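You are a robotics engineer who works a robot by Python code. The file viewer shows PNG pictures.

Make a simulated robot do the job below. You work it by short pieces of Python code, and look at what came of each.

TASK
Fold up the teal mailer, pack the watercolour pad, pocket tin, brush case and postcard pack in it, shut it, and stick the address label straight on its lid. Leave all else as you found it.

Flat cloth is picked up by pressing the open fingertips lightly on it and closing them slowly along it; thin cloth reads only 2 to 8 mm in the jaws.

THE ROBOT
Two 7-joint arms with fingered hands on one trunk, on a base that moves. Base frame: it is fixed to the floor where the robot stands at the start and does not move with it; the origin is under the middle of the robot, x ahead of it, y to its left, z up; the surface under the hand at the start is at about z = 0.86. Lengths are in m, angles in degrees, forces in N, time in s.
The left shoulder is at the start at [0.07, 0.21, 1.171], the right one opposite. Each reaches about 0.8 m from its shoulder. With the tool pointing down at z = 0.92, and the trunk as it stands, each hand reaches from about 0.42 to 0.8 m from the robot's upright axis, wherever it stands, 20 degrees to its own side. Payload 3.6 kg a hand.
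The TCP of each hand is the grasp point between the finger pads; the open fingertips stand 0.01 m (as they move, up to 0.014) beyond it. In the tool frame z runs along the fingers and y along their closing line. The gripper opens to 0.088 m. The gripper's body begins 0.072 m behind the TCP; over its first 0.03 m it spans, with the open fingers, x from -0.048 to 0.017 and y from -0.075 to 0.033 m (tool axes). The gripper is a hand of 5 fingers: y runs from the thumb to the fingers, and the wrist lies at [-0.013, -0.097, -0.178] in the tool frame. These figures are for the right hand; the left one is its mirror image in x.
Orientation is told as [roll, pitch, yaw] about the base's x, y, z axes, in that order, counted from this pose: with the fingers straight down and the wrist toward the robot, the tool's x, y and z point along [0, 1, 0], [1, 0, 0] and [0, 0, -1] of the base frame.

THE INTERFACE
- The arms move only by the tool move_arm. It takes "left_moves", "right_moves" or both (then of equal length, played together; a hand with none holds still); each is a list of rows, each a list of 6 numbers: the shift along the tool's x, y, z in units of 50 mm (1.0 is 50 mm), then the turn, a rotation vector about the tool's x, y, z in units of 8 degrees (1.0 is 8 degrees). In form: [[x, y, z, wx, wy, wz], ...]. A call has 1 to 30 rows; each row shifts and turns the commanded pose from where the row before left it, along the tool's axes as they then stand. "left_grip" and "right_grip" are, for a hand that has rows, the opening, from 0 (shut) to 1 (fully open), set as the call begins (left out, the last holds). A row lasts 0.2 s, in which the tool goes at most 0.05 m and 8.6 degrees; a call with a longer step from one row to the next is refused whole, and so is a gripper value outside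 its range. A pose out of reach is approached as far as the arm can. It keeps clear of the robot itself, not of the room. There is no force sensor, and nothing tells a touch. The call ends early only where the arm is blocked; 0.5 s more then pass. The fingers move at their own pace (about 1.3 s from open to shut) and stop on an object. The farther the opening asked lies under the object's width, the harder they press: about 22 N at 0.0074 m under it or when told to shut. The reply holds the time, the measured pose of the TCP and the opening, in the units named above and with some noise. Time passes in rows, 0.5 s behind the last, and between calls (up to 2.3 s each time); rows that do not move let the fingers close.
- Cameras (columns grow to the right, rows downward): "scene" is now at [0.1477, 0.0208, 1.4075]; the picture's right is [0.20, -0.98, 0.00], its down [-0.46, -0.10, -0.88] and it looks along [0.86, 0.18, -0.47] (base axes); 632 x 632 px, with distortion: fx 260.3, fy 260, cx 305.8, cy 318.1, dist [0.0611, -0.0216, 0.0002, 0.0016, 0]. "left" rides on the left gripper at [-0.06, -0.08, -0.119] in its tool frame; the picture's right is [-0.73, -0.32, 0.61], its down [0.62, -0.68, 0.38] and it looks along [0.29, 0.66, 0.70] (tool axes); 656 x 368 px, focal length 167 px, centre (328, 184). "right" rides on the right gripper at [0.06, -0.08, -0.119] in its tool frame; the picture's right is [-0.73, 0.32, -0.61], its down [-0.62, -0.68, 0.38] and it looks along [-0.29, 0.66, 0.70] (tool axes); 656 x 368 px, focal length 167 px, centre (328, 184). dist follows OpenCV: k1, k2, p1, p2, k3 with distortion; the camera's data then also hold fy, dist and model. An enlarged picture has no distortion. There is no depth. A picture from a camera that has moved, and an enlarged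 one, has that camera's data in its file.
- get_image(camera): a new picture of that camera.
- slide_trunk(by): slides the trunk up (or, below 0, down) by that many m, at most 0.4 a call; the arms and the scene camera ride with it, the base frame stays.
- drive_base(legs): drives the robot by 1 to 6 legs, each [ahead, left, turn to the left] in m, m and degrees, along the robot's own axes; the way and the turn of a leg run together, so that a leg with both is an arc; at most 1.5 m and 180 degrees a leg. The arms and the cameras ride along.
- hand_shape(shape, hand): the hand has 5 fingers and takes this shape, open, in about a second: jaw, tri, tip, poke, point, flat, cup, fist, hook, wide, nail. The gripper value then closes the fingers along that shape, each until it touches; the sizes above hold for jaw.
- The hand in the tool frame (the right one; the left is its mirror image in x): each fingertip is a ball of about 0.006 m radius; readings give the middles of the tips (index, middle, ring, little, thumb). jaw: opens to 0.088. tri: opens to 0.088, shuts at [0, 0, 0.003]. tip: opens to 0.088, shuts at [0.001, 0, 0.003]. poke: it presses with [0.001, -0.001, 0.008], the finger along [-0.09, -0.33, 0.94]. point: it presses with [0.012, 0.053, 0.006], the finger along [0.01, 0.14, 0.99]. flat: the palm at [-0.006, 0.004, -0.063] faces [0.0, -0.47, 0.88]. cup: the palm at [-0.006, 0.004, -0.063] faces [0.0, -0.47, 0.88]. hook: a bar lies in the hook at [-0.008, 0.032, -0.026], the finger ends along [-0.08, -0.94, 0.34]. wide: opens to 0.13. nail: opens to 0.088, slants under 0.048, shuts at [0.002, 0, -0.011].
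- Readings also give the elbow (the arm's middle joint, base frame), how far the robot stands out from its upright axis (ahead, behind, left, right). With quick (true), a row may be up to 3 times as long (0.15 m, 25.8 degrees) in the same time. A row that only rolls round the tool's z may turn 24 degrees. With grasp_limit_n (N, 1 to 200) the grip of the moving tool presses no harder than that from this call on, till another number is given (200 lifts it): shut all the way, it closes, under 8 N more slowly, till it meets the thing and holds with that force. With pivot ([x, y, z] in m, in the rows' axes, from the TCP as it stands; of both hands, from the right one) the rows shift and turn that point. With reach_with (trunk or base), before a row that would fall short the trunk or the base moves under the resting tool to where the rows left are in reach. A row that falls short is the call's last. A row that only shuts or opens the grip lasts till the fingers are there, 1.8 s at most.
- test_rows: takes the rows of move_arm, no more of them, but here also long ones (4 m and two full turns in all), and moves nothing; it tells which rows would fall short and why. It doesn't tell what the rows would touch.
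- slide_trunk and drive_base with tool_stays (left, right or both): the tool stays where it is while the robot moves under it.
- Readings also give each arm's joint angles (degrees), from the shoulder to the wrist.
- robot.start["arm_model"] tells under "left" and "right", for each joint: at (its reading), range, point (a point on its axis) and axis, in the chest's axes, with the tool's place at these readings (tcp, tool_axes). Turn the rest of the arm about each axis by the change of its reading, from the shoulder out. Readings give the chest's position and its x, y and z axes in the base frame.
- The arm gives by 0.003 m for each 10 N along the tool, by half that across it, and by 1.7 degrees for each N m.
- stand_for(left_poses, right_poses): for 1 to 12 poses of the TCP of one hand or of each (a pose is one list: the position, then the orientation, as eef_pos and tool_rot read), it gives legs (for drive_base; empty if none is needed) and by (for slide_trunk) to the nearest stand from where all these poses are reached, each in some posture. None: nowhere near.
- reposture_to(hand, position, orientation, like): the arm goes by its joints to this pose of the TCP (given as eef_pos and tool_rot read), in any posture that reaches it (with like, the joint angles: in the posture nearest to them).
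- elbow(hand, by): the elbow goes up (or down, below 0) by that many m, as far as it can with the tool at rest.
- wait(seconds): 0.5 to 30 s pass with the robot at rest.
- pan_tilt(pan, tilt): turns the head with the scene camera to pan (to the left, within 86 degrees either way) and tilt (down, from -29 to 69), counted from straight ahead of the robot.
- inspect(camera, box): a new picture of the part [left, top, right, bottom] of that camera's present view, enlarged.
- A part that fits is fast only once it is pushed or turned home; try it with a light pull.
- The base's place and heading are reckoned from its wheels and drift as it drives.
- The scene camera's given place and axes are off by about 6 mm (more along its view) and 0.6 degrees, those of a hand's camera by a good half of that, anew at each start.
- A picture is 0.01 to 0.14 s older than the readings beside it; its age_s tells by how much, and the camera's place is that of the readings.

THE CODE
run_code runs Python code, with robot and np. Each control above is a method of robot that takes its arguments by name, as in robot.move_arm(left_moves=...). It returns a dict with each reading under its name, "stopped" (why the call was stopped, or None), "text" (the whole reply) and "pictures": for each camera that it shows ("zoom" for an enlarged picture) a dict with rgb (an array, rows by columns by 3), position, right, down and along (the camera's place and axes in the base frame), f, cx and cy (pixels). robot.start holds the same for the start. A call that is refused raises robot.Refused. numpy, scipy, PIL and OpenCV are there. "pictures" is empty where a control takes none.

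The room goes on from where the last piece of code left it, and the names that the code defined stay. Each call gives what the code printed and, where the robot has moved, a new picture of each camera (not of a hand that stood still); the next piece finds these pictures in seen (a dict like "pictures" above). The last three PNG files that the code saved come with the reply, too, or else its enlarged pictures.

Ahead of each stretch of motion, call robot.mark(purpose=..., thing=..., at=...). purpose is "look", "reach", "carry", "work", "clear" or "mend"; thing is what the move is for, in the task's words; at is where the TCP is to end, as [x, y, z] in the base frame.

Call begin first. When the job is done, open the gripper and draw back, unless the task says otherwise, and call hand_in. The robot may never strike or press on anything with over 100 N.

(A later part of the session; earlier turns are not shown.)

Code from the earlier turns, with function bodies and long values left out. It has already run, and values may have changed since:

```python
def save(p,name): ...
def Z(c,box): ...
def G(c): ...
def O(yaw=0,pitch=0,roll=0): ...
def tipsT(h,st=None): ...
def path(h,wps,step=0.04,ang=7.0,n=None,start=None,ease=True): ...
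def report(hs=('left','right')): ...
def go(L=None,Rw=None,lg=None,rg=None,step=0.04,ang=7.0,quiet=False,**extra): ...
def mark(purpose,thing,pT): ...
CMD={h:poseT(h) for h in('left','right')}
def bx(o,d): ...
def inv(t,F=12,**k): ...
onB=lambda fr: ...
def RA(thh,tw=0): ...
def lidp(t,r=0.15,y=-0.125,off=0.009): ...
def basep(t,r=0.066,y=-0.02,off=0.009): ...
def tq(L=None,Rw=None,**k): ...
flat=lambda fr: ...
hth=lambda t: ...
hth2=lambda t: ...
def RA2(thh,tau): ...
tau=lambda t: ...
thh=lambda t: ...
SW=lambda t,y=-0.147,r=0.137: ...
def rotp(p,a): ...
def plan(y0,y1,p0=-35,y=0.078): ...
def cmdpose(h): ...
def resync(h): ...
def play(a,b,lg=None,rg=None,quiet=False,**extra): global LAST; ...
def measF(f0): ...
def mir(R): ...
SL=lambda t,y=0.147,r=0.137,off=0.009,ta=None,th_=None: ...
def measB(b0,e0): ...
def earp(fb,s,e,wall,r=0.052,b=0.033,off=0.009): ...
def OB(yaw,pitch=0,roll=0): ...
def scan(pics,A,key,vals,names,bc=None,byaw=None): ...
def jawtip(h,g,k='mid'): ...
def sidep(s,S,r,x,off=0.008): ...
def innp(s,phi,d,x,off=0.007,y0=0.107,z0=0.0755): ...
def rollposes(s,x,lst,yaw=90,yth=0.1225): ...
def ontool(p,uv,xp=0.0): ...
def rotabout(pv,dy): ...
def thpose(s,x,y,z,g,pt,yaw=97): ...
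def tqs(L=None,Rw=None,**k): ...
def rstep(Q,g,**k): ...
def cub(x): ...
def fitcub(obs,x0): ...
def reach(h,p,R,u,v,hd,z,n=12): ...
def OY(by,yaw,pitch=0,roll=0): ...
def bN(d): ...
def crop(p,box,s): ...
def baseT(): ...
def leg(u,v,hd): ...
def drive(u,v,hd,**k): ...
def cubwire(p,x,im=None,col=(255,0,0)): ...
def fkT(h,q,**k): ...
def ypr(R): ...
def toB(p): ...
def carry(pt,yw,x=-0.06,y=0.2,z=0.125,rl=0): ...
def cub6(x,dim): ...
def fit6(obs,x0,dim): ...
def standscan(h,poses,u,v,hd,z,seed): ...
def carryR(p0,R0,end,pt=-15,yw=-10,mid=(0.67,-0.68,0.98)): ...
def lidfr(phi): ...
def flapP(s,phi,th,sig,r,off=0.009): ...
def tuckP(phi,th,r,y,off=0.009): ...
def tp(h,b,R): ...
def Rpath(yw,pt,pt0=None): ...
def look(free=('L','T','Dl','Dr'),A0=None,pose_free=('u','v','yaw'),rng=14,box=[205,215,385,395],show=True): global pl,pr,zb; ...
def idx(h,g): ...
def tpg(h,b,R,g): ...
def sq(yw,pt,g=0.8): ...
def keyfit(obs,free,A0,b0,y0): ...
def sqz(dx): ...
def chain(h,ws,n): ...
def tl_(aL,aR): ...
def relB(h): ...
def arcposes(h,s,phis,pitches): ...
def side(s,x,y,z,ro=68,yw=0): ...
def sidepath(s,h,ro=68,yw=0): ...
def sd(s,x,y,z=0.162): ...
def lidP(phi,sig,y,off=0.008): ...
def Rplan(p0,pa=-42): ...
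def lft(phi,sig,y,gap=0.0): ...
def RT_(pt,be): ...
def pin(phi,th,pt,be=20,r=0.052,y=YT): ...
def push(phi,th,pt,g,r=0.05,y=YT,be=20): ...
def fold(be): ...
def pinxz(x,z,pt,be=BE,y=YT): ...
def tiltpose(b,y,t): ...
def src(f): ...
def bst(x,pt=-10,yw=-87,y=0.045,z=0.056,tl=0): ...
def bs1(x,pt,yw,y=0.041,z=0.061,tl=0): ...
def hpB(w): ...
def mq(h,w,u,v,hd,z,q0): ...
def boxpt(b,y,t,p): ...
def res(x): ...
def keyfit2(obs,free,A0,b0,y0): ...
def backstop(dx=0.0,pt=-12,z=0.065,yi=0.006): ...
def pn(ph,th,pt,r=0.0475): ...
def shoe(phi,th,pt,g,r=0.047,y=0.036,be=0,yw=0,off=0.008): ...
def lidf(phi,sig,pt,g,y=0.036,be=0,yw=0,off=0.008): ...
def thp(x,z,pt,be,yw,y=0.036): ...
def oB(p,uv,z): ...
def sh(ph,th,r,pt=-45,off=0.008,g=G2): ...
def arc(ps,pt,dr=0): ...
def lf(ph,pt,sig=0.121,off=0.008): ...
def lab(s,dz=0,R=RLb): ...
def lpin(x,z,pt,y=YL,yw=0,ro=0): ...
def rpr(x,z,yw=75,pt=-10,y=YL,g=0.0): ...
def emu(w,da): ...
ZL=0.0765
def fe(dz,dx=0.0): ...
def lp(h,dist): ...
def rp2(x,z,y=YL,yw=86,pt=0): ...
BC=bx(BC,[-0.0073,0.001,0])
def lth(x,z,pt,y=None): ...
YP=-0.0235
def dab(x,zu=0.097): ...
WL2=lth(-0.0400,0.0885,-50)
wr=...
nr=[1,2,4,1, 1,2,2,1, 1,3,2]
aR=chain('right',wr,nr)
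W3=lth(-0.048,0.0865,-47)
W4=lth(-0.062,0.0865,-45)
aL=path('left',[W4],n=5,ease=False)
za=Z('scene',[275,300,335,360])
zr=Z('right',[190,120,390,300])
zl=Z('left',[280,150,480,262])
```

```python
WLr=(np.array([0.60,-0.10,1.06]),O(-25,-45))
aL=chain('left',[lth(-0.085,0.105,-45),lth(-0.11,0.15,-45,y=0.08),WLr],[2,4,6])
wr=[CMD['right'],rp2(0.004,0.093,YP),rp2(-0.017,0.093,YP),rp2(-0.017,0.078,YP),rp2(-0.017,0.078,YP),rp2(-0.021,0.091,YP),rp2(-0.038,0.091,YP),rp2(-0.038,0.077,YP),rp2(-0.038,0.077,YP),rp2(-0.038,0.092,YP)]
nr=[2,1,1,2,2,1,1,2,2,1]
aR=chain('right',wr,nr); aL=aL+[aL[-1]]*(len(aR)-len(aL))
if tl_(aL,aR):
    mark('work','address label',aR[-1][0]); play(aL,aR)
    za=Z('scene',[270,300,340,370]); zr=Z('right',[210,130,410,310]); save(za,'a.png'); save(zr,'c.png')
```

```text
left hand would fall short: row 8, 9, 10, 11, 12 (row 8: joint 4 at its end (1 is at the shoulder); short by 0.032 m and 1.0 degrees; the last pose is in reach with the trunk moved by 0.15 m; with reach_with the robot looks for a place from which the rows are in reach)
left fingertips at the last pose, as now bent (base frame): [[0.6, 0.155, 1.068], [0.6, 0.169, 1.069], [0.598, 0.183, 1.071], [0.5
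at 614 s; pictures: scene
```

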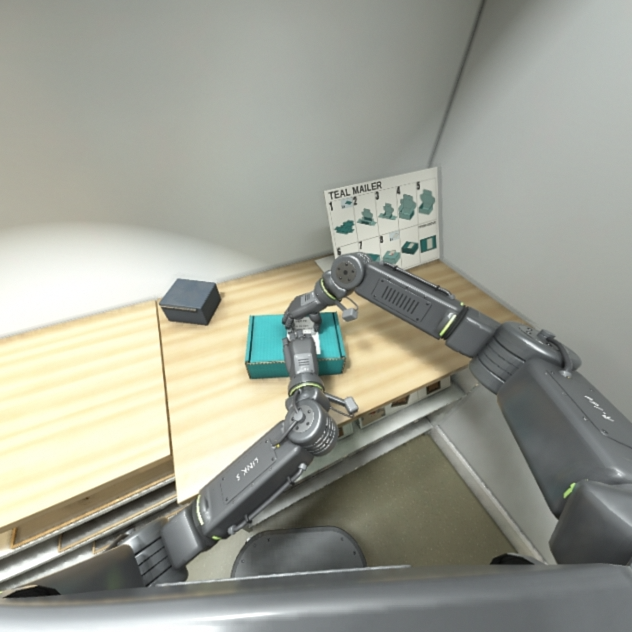

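```python
WLr=(np.array([0.71,-0.13,1.01]),O(-40,-48))
aL=chain('left',[lth(-0.078,0.105,-45),lth(-0.085,0.135,-45,y=0.09),WLr],[2,4,6])
aL=aL+[aL[-1]]*(len(aR)-len(aL))
if tl_(aL,aR):
    mark('work','address label',aR[-1][0]); play(aL,aR)
    za=Z('scene',[270,300,340,370]); zr=Z('right',[210,130,410,310]); save(za,'a.png'); save(zr,'c.png')
```

```text
NOTE ["left joints allow a turn about the tool's z of: [240.0, -50.0]", "right joints allow a turn about the tool's z of: [180.0, -70.0]"]
left p [ 0.7087 -0.1314  1.0112] err mm [-1.3 -1.4  1.2] rot [-0.2  0.3  0. ] w 0.0169 q [-26, 57, -3, 136, -25, -21, 73] elb [0.4  0.25 1.07]
right p [ 0.6556 -0.3902  0.9548] err mm [-0.9  1.1 -0.2] rot [-0.2  0.1 -0.2] w 0.0377 q [62, 34, -69, 96, 86, -64, -34] elb [ 0.37 -0.63  1.12]
at 619 s; pictures: scene, right, left, a.png, c.png
```

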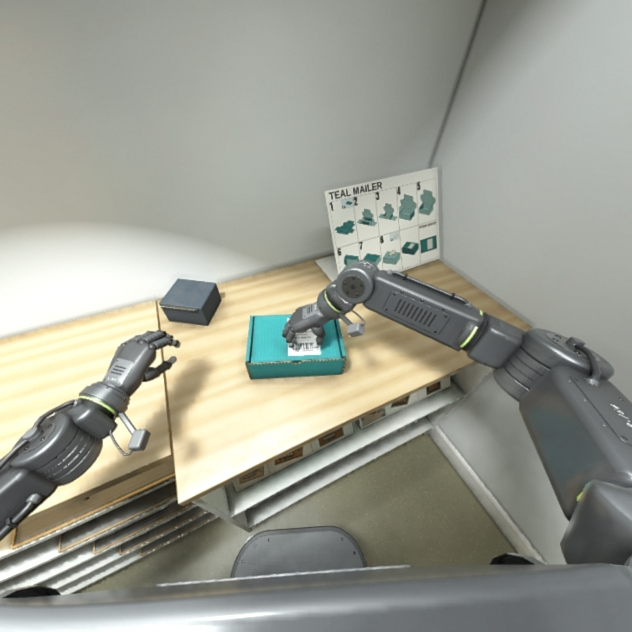

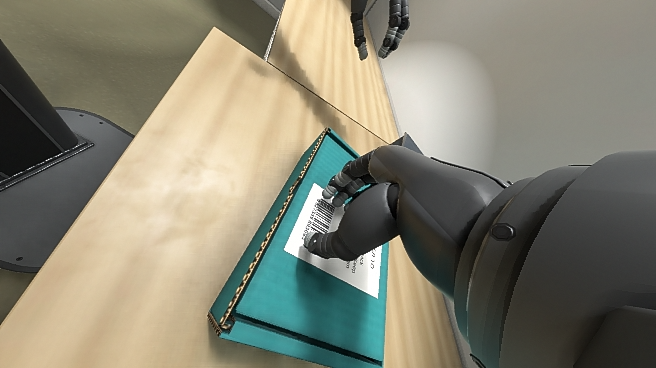

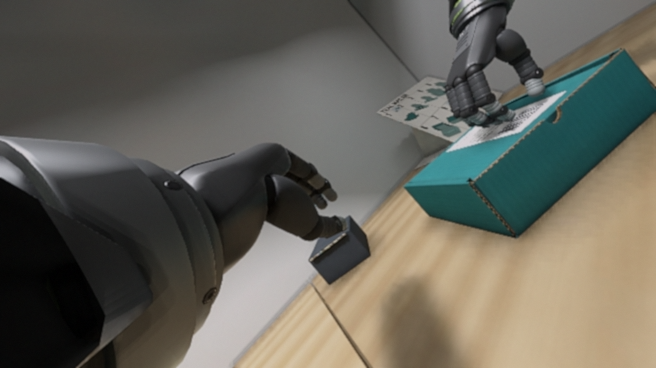

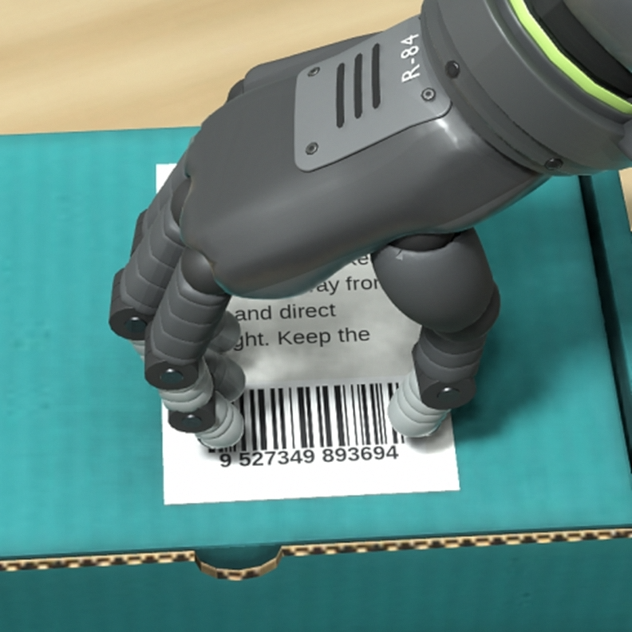

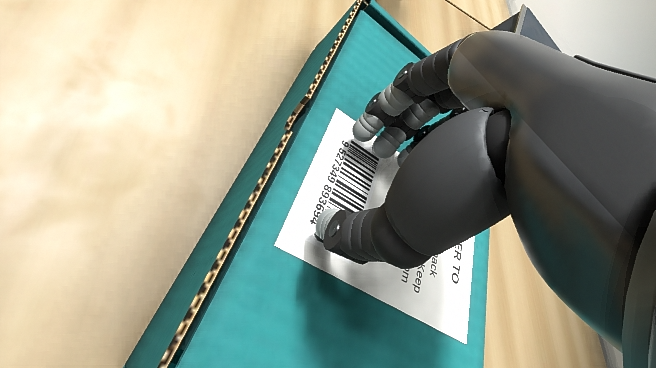

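```python
wr=[rp2(-0.040,0.088,YP)]; nr=[3]
xs=[-0.040,-0.016,0.007,0.029,0.050]
for i,x in enumerate(xs):
    zp=0.077+0.0015*i/4
    wr+=[rp2(x,zp,YP),rp2(x,zp,YP),rp2(x+0.003,0.091,YP)]; nr+=[2,1,1]
    if i<4: wr+=[rp2(xs[i+1],0.090,YP)]; nr+=[1]
aR=chain('right',wr,nr); print(len(aR))
if tl_(None,aR):
    mark('work','address label',aR[-1][0]); play(None,aR,rg=0.06)
    pR,RR=CMD['right']
    w=[(pR+[0,0,0.035],RR),(bx(BC,[-0.01,-0.17,0.17]),OB(65,-22)),(bx(BC,[-0.05,-0.26,0.18]),OB(50,-30))]
    if tq(Rw=w):
        mark('clear','teal mailer',w[-1][0]); go(Rw=w,rg=1.0,L=[CMD['left']],lg=1.0)
    z2=Z('scene',[230,280,360,410]); pl=G('left'); pr=G('right'); zr=Z('right',[150,20,400,260]); zl=Z('left',[390,40,656,250]); save(z2,'a.png'); save(zl,'b.png'); save(zr,'c.png')
```

```text
27
NOTE ["right joints allow a turn about the tool's z of: [160.0, -30.0]"]
right p [ 0.7403 -0.4245  0.9564] err mm [-1.2 -0.6  2.4] rot [-0.2  0.1 -0.2] w 0.0049 q [67, 22, -67, 67, 92, -69, -51] elb [ 0.42 -0.58  1.13]
  T 9 every row is in reach
NOTE ["left joints allow a turn about the tool's z of: [240.0, -50.0]", "right joints allow a turn about the tool's z of: [10.0, -70.0]"]
left p [ 0.71   -0.1299  1.0099] err mm [-0.   0.1 -0.1] rot [-0.1  0.2  0. ] w 0.0865 q [-27, 57, -2, 136, -25, -21, 73] elb [0.4  0.25 1.07]
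right p [ 0.5618 -0.6076  1.0402] err mm [-0.6  0.9  0.2] rot [-0.1  0.2 -0.1] w 0.0821 q [24, 84, -37, 113, 135, -26, -62] elb [ 0.13 -0.7   1.2 ]
at 628 s; pictures: scene, right, left, a.png, b.png, c.png
```

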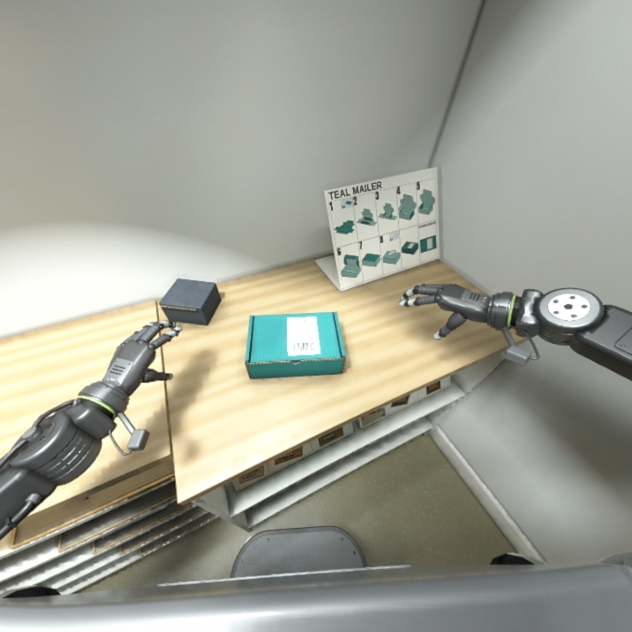

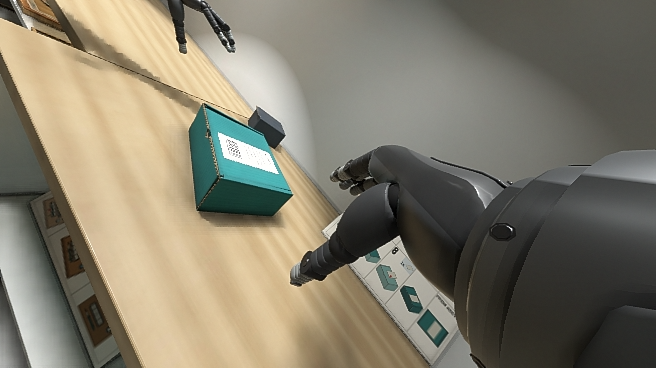

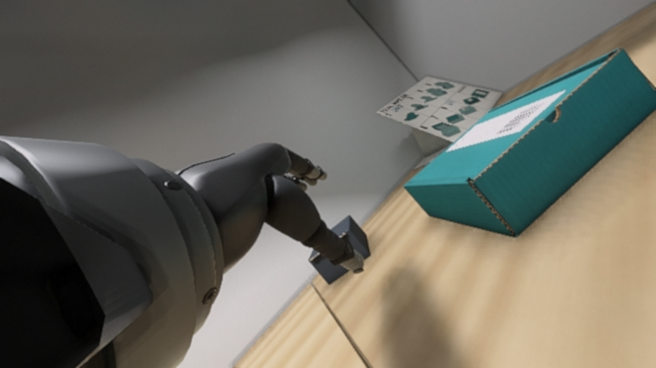

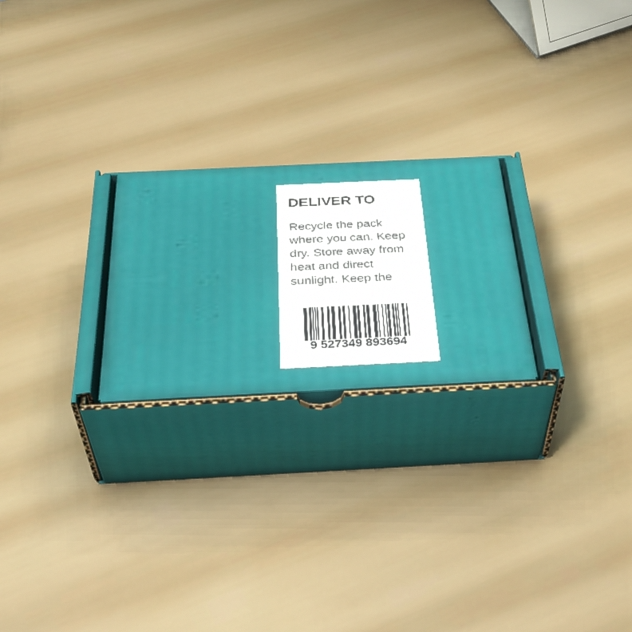

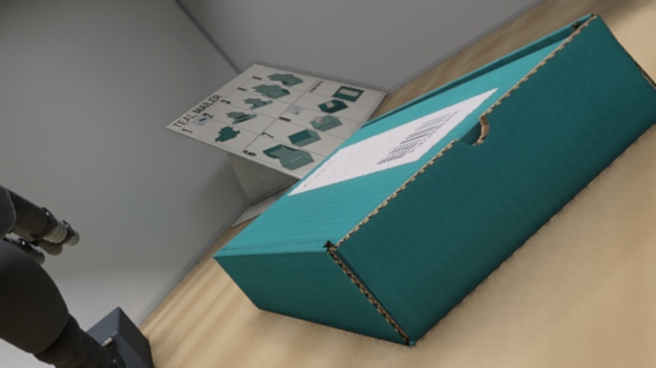

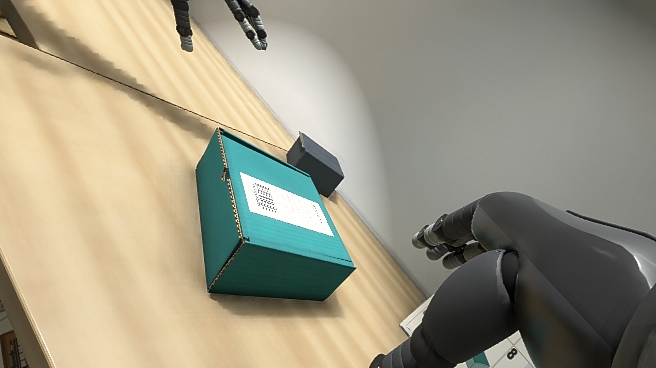

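```python
q={k:oB(z2,uv,ZL) for k,uv in {'FL':(276,184),'FR':(419,179),'NL':(280,368),'NR':(440,361),'hL':(117,175),'hR':(499,158)}.items()}
ang=lambda a,b:np.degrees(np.arctan2(*(q[a]-q[b])[1::-1]))
print('left edge',ang('FL','NL'),'right edge',ang('FR','NR'),'far',ang('FL','FR')-90,'near',ang('NL','NR')-90,'hinge',ang('hL','hR')-90, 'centre',np.mean([q[k] for k in('FL','FR','NL','NR')],0))
robot.wait(seconds=8)
z2b=Z('scene',[230,280,360,410]); zl=Z('left',[440,40,640,160]); zr=Z('right',[185,95,305,225]); save(z2b,'a.png'); save(zl,'b.png'); save(zr,'c.png')
print(np.abs(z2b['rgb'].astype(float)-z2['rgb']).mean())
```

```text
left edge 0.054158792222159996 right edge -0.28372438260875615 far -0.5184596068108362 near -0.3399832032653194 hinge 0.2696778522527268 centre [ 0.0014 -0.023   0.0765]
0.8787762711638092
at 636 s; pictures: scene, a.png, b.png, c.png
```

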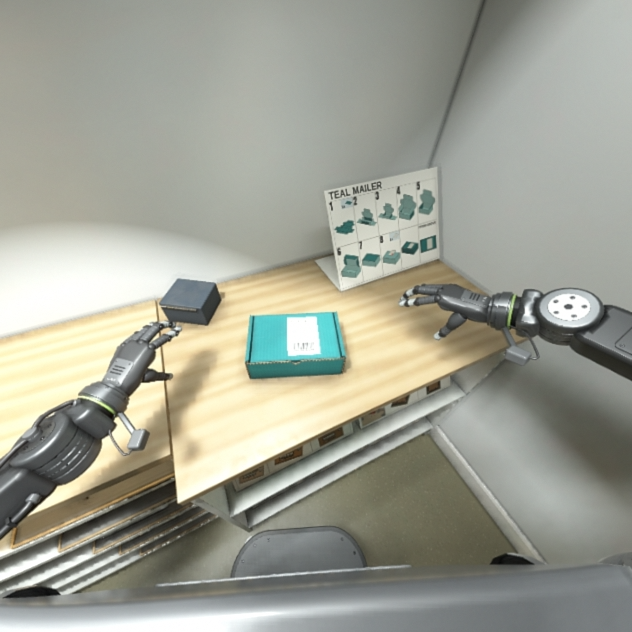

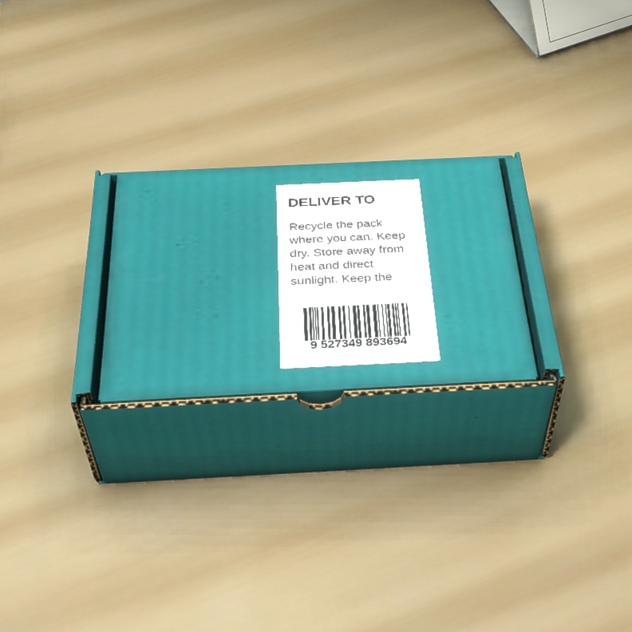

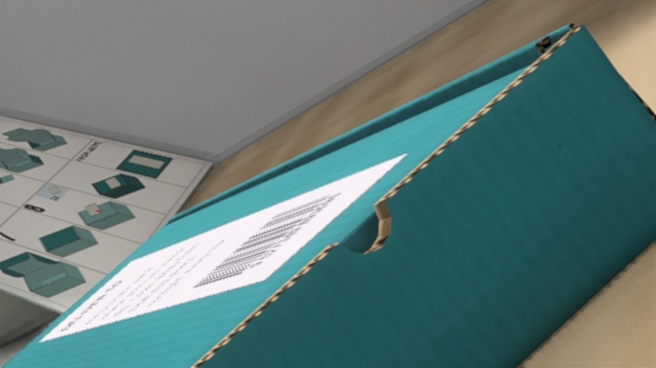

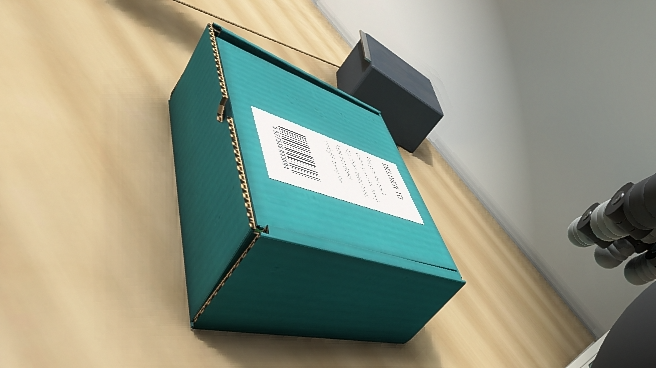

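Request:
hand_in()

```text
Handed in.
```

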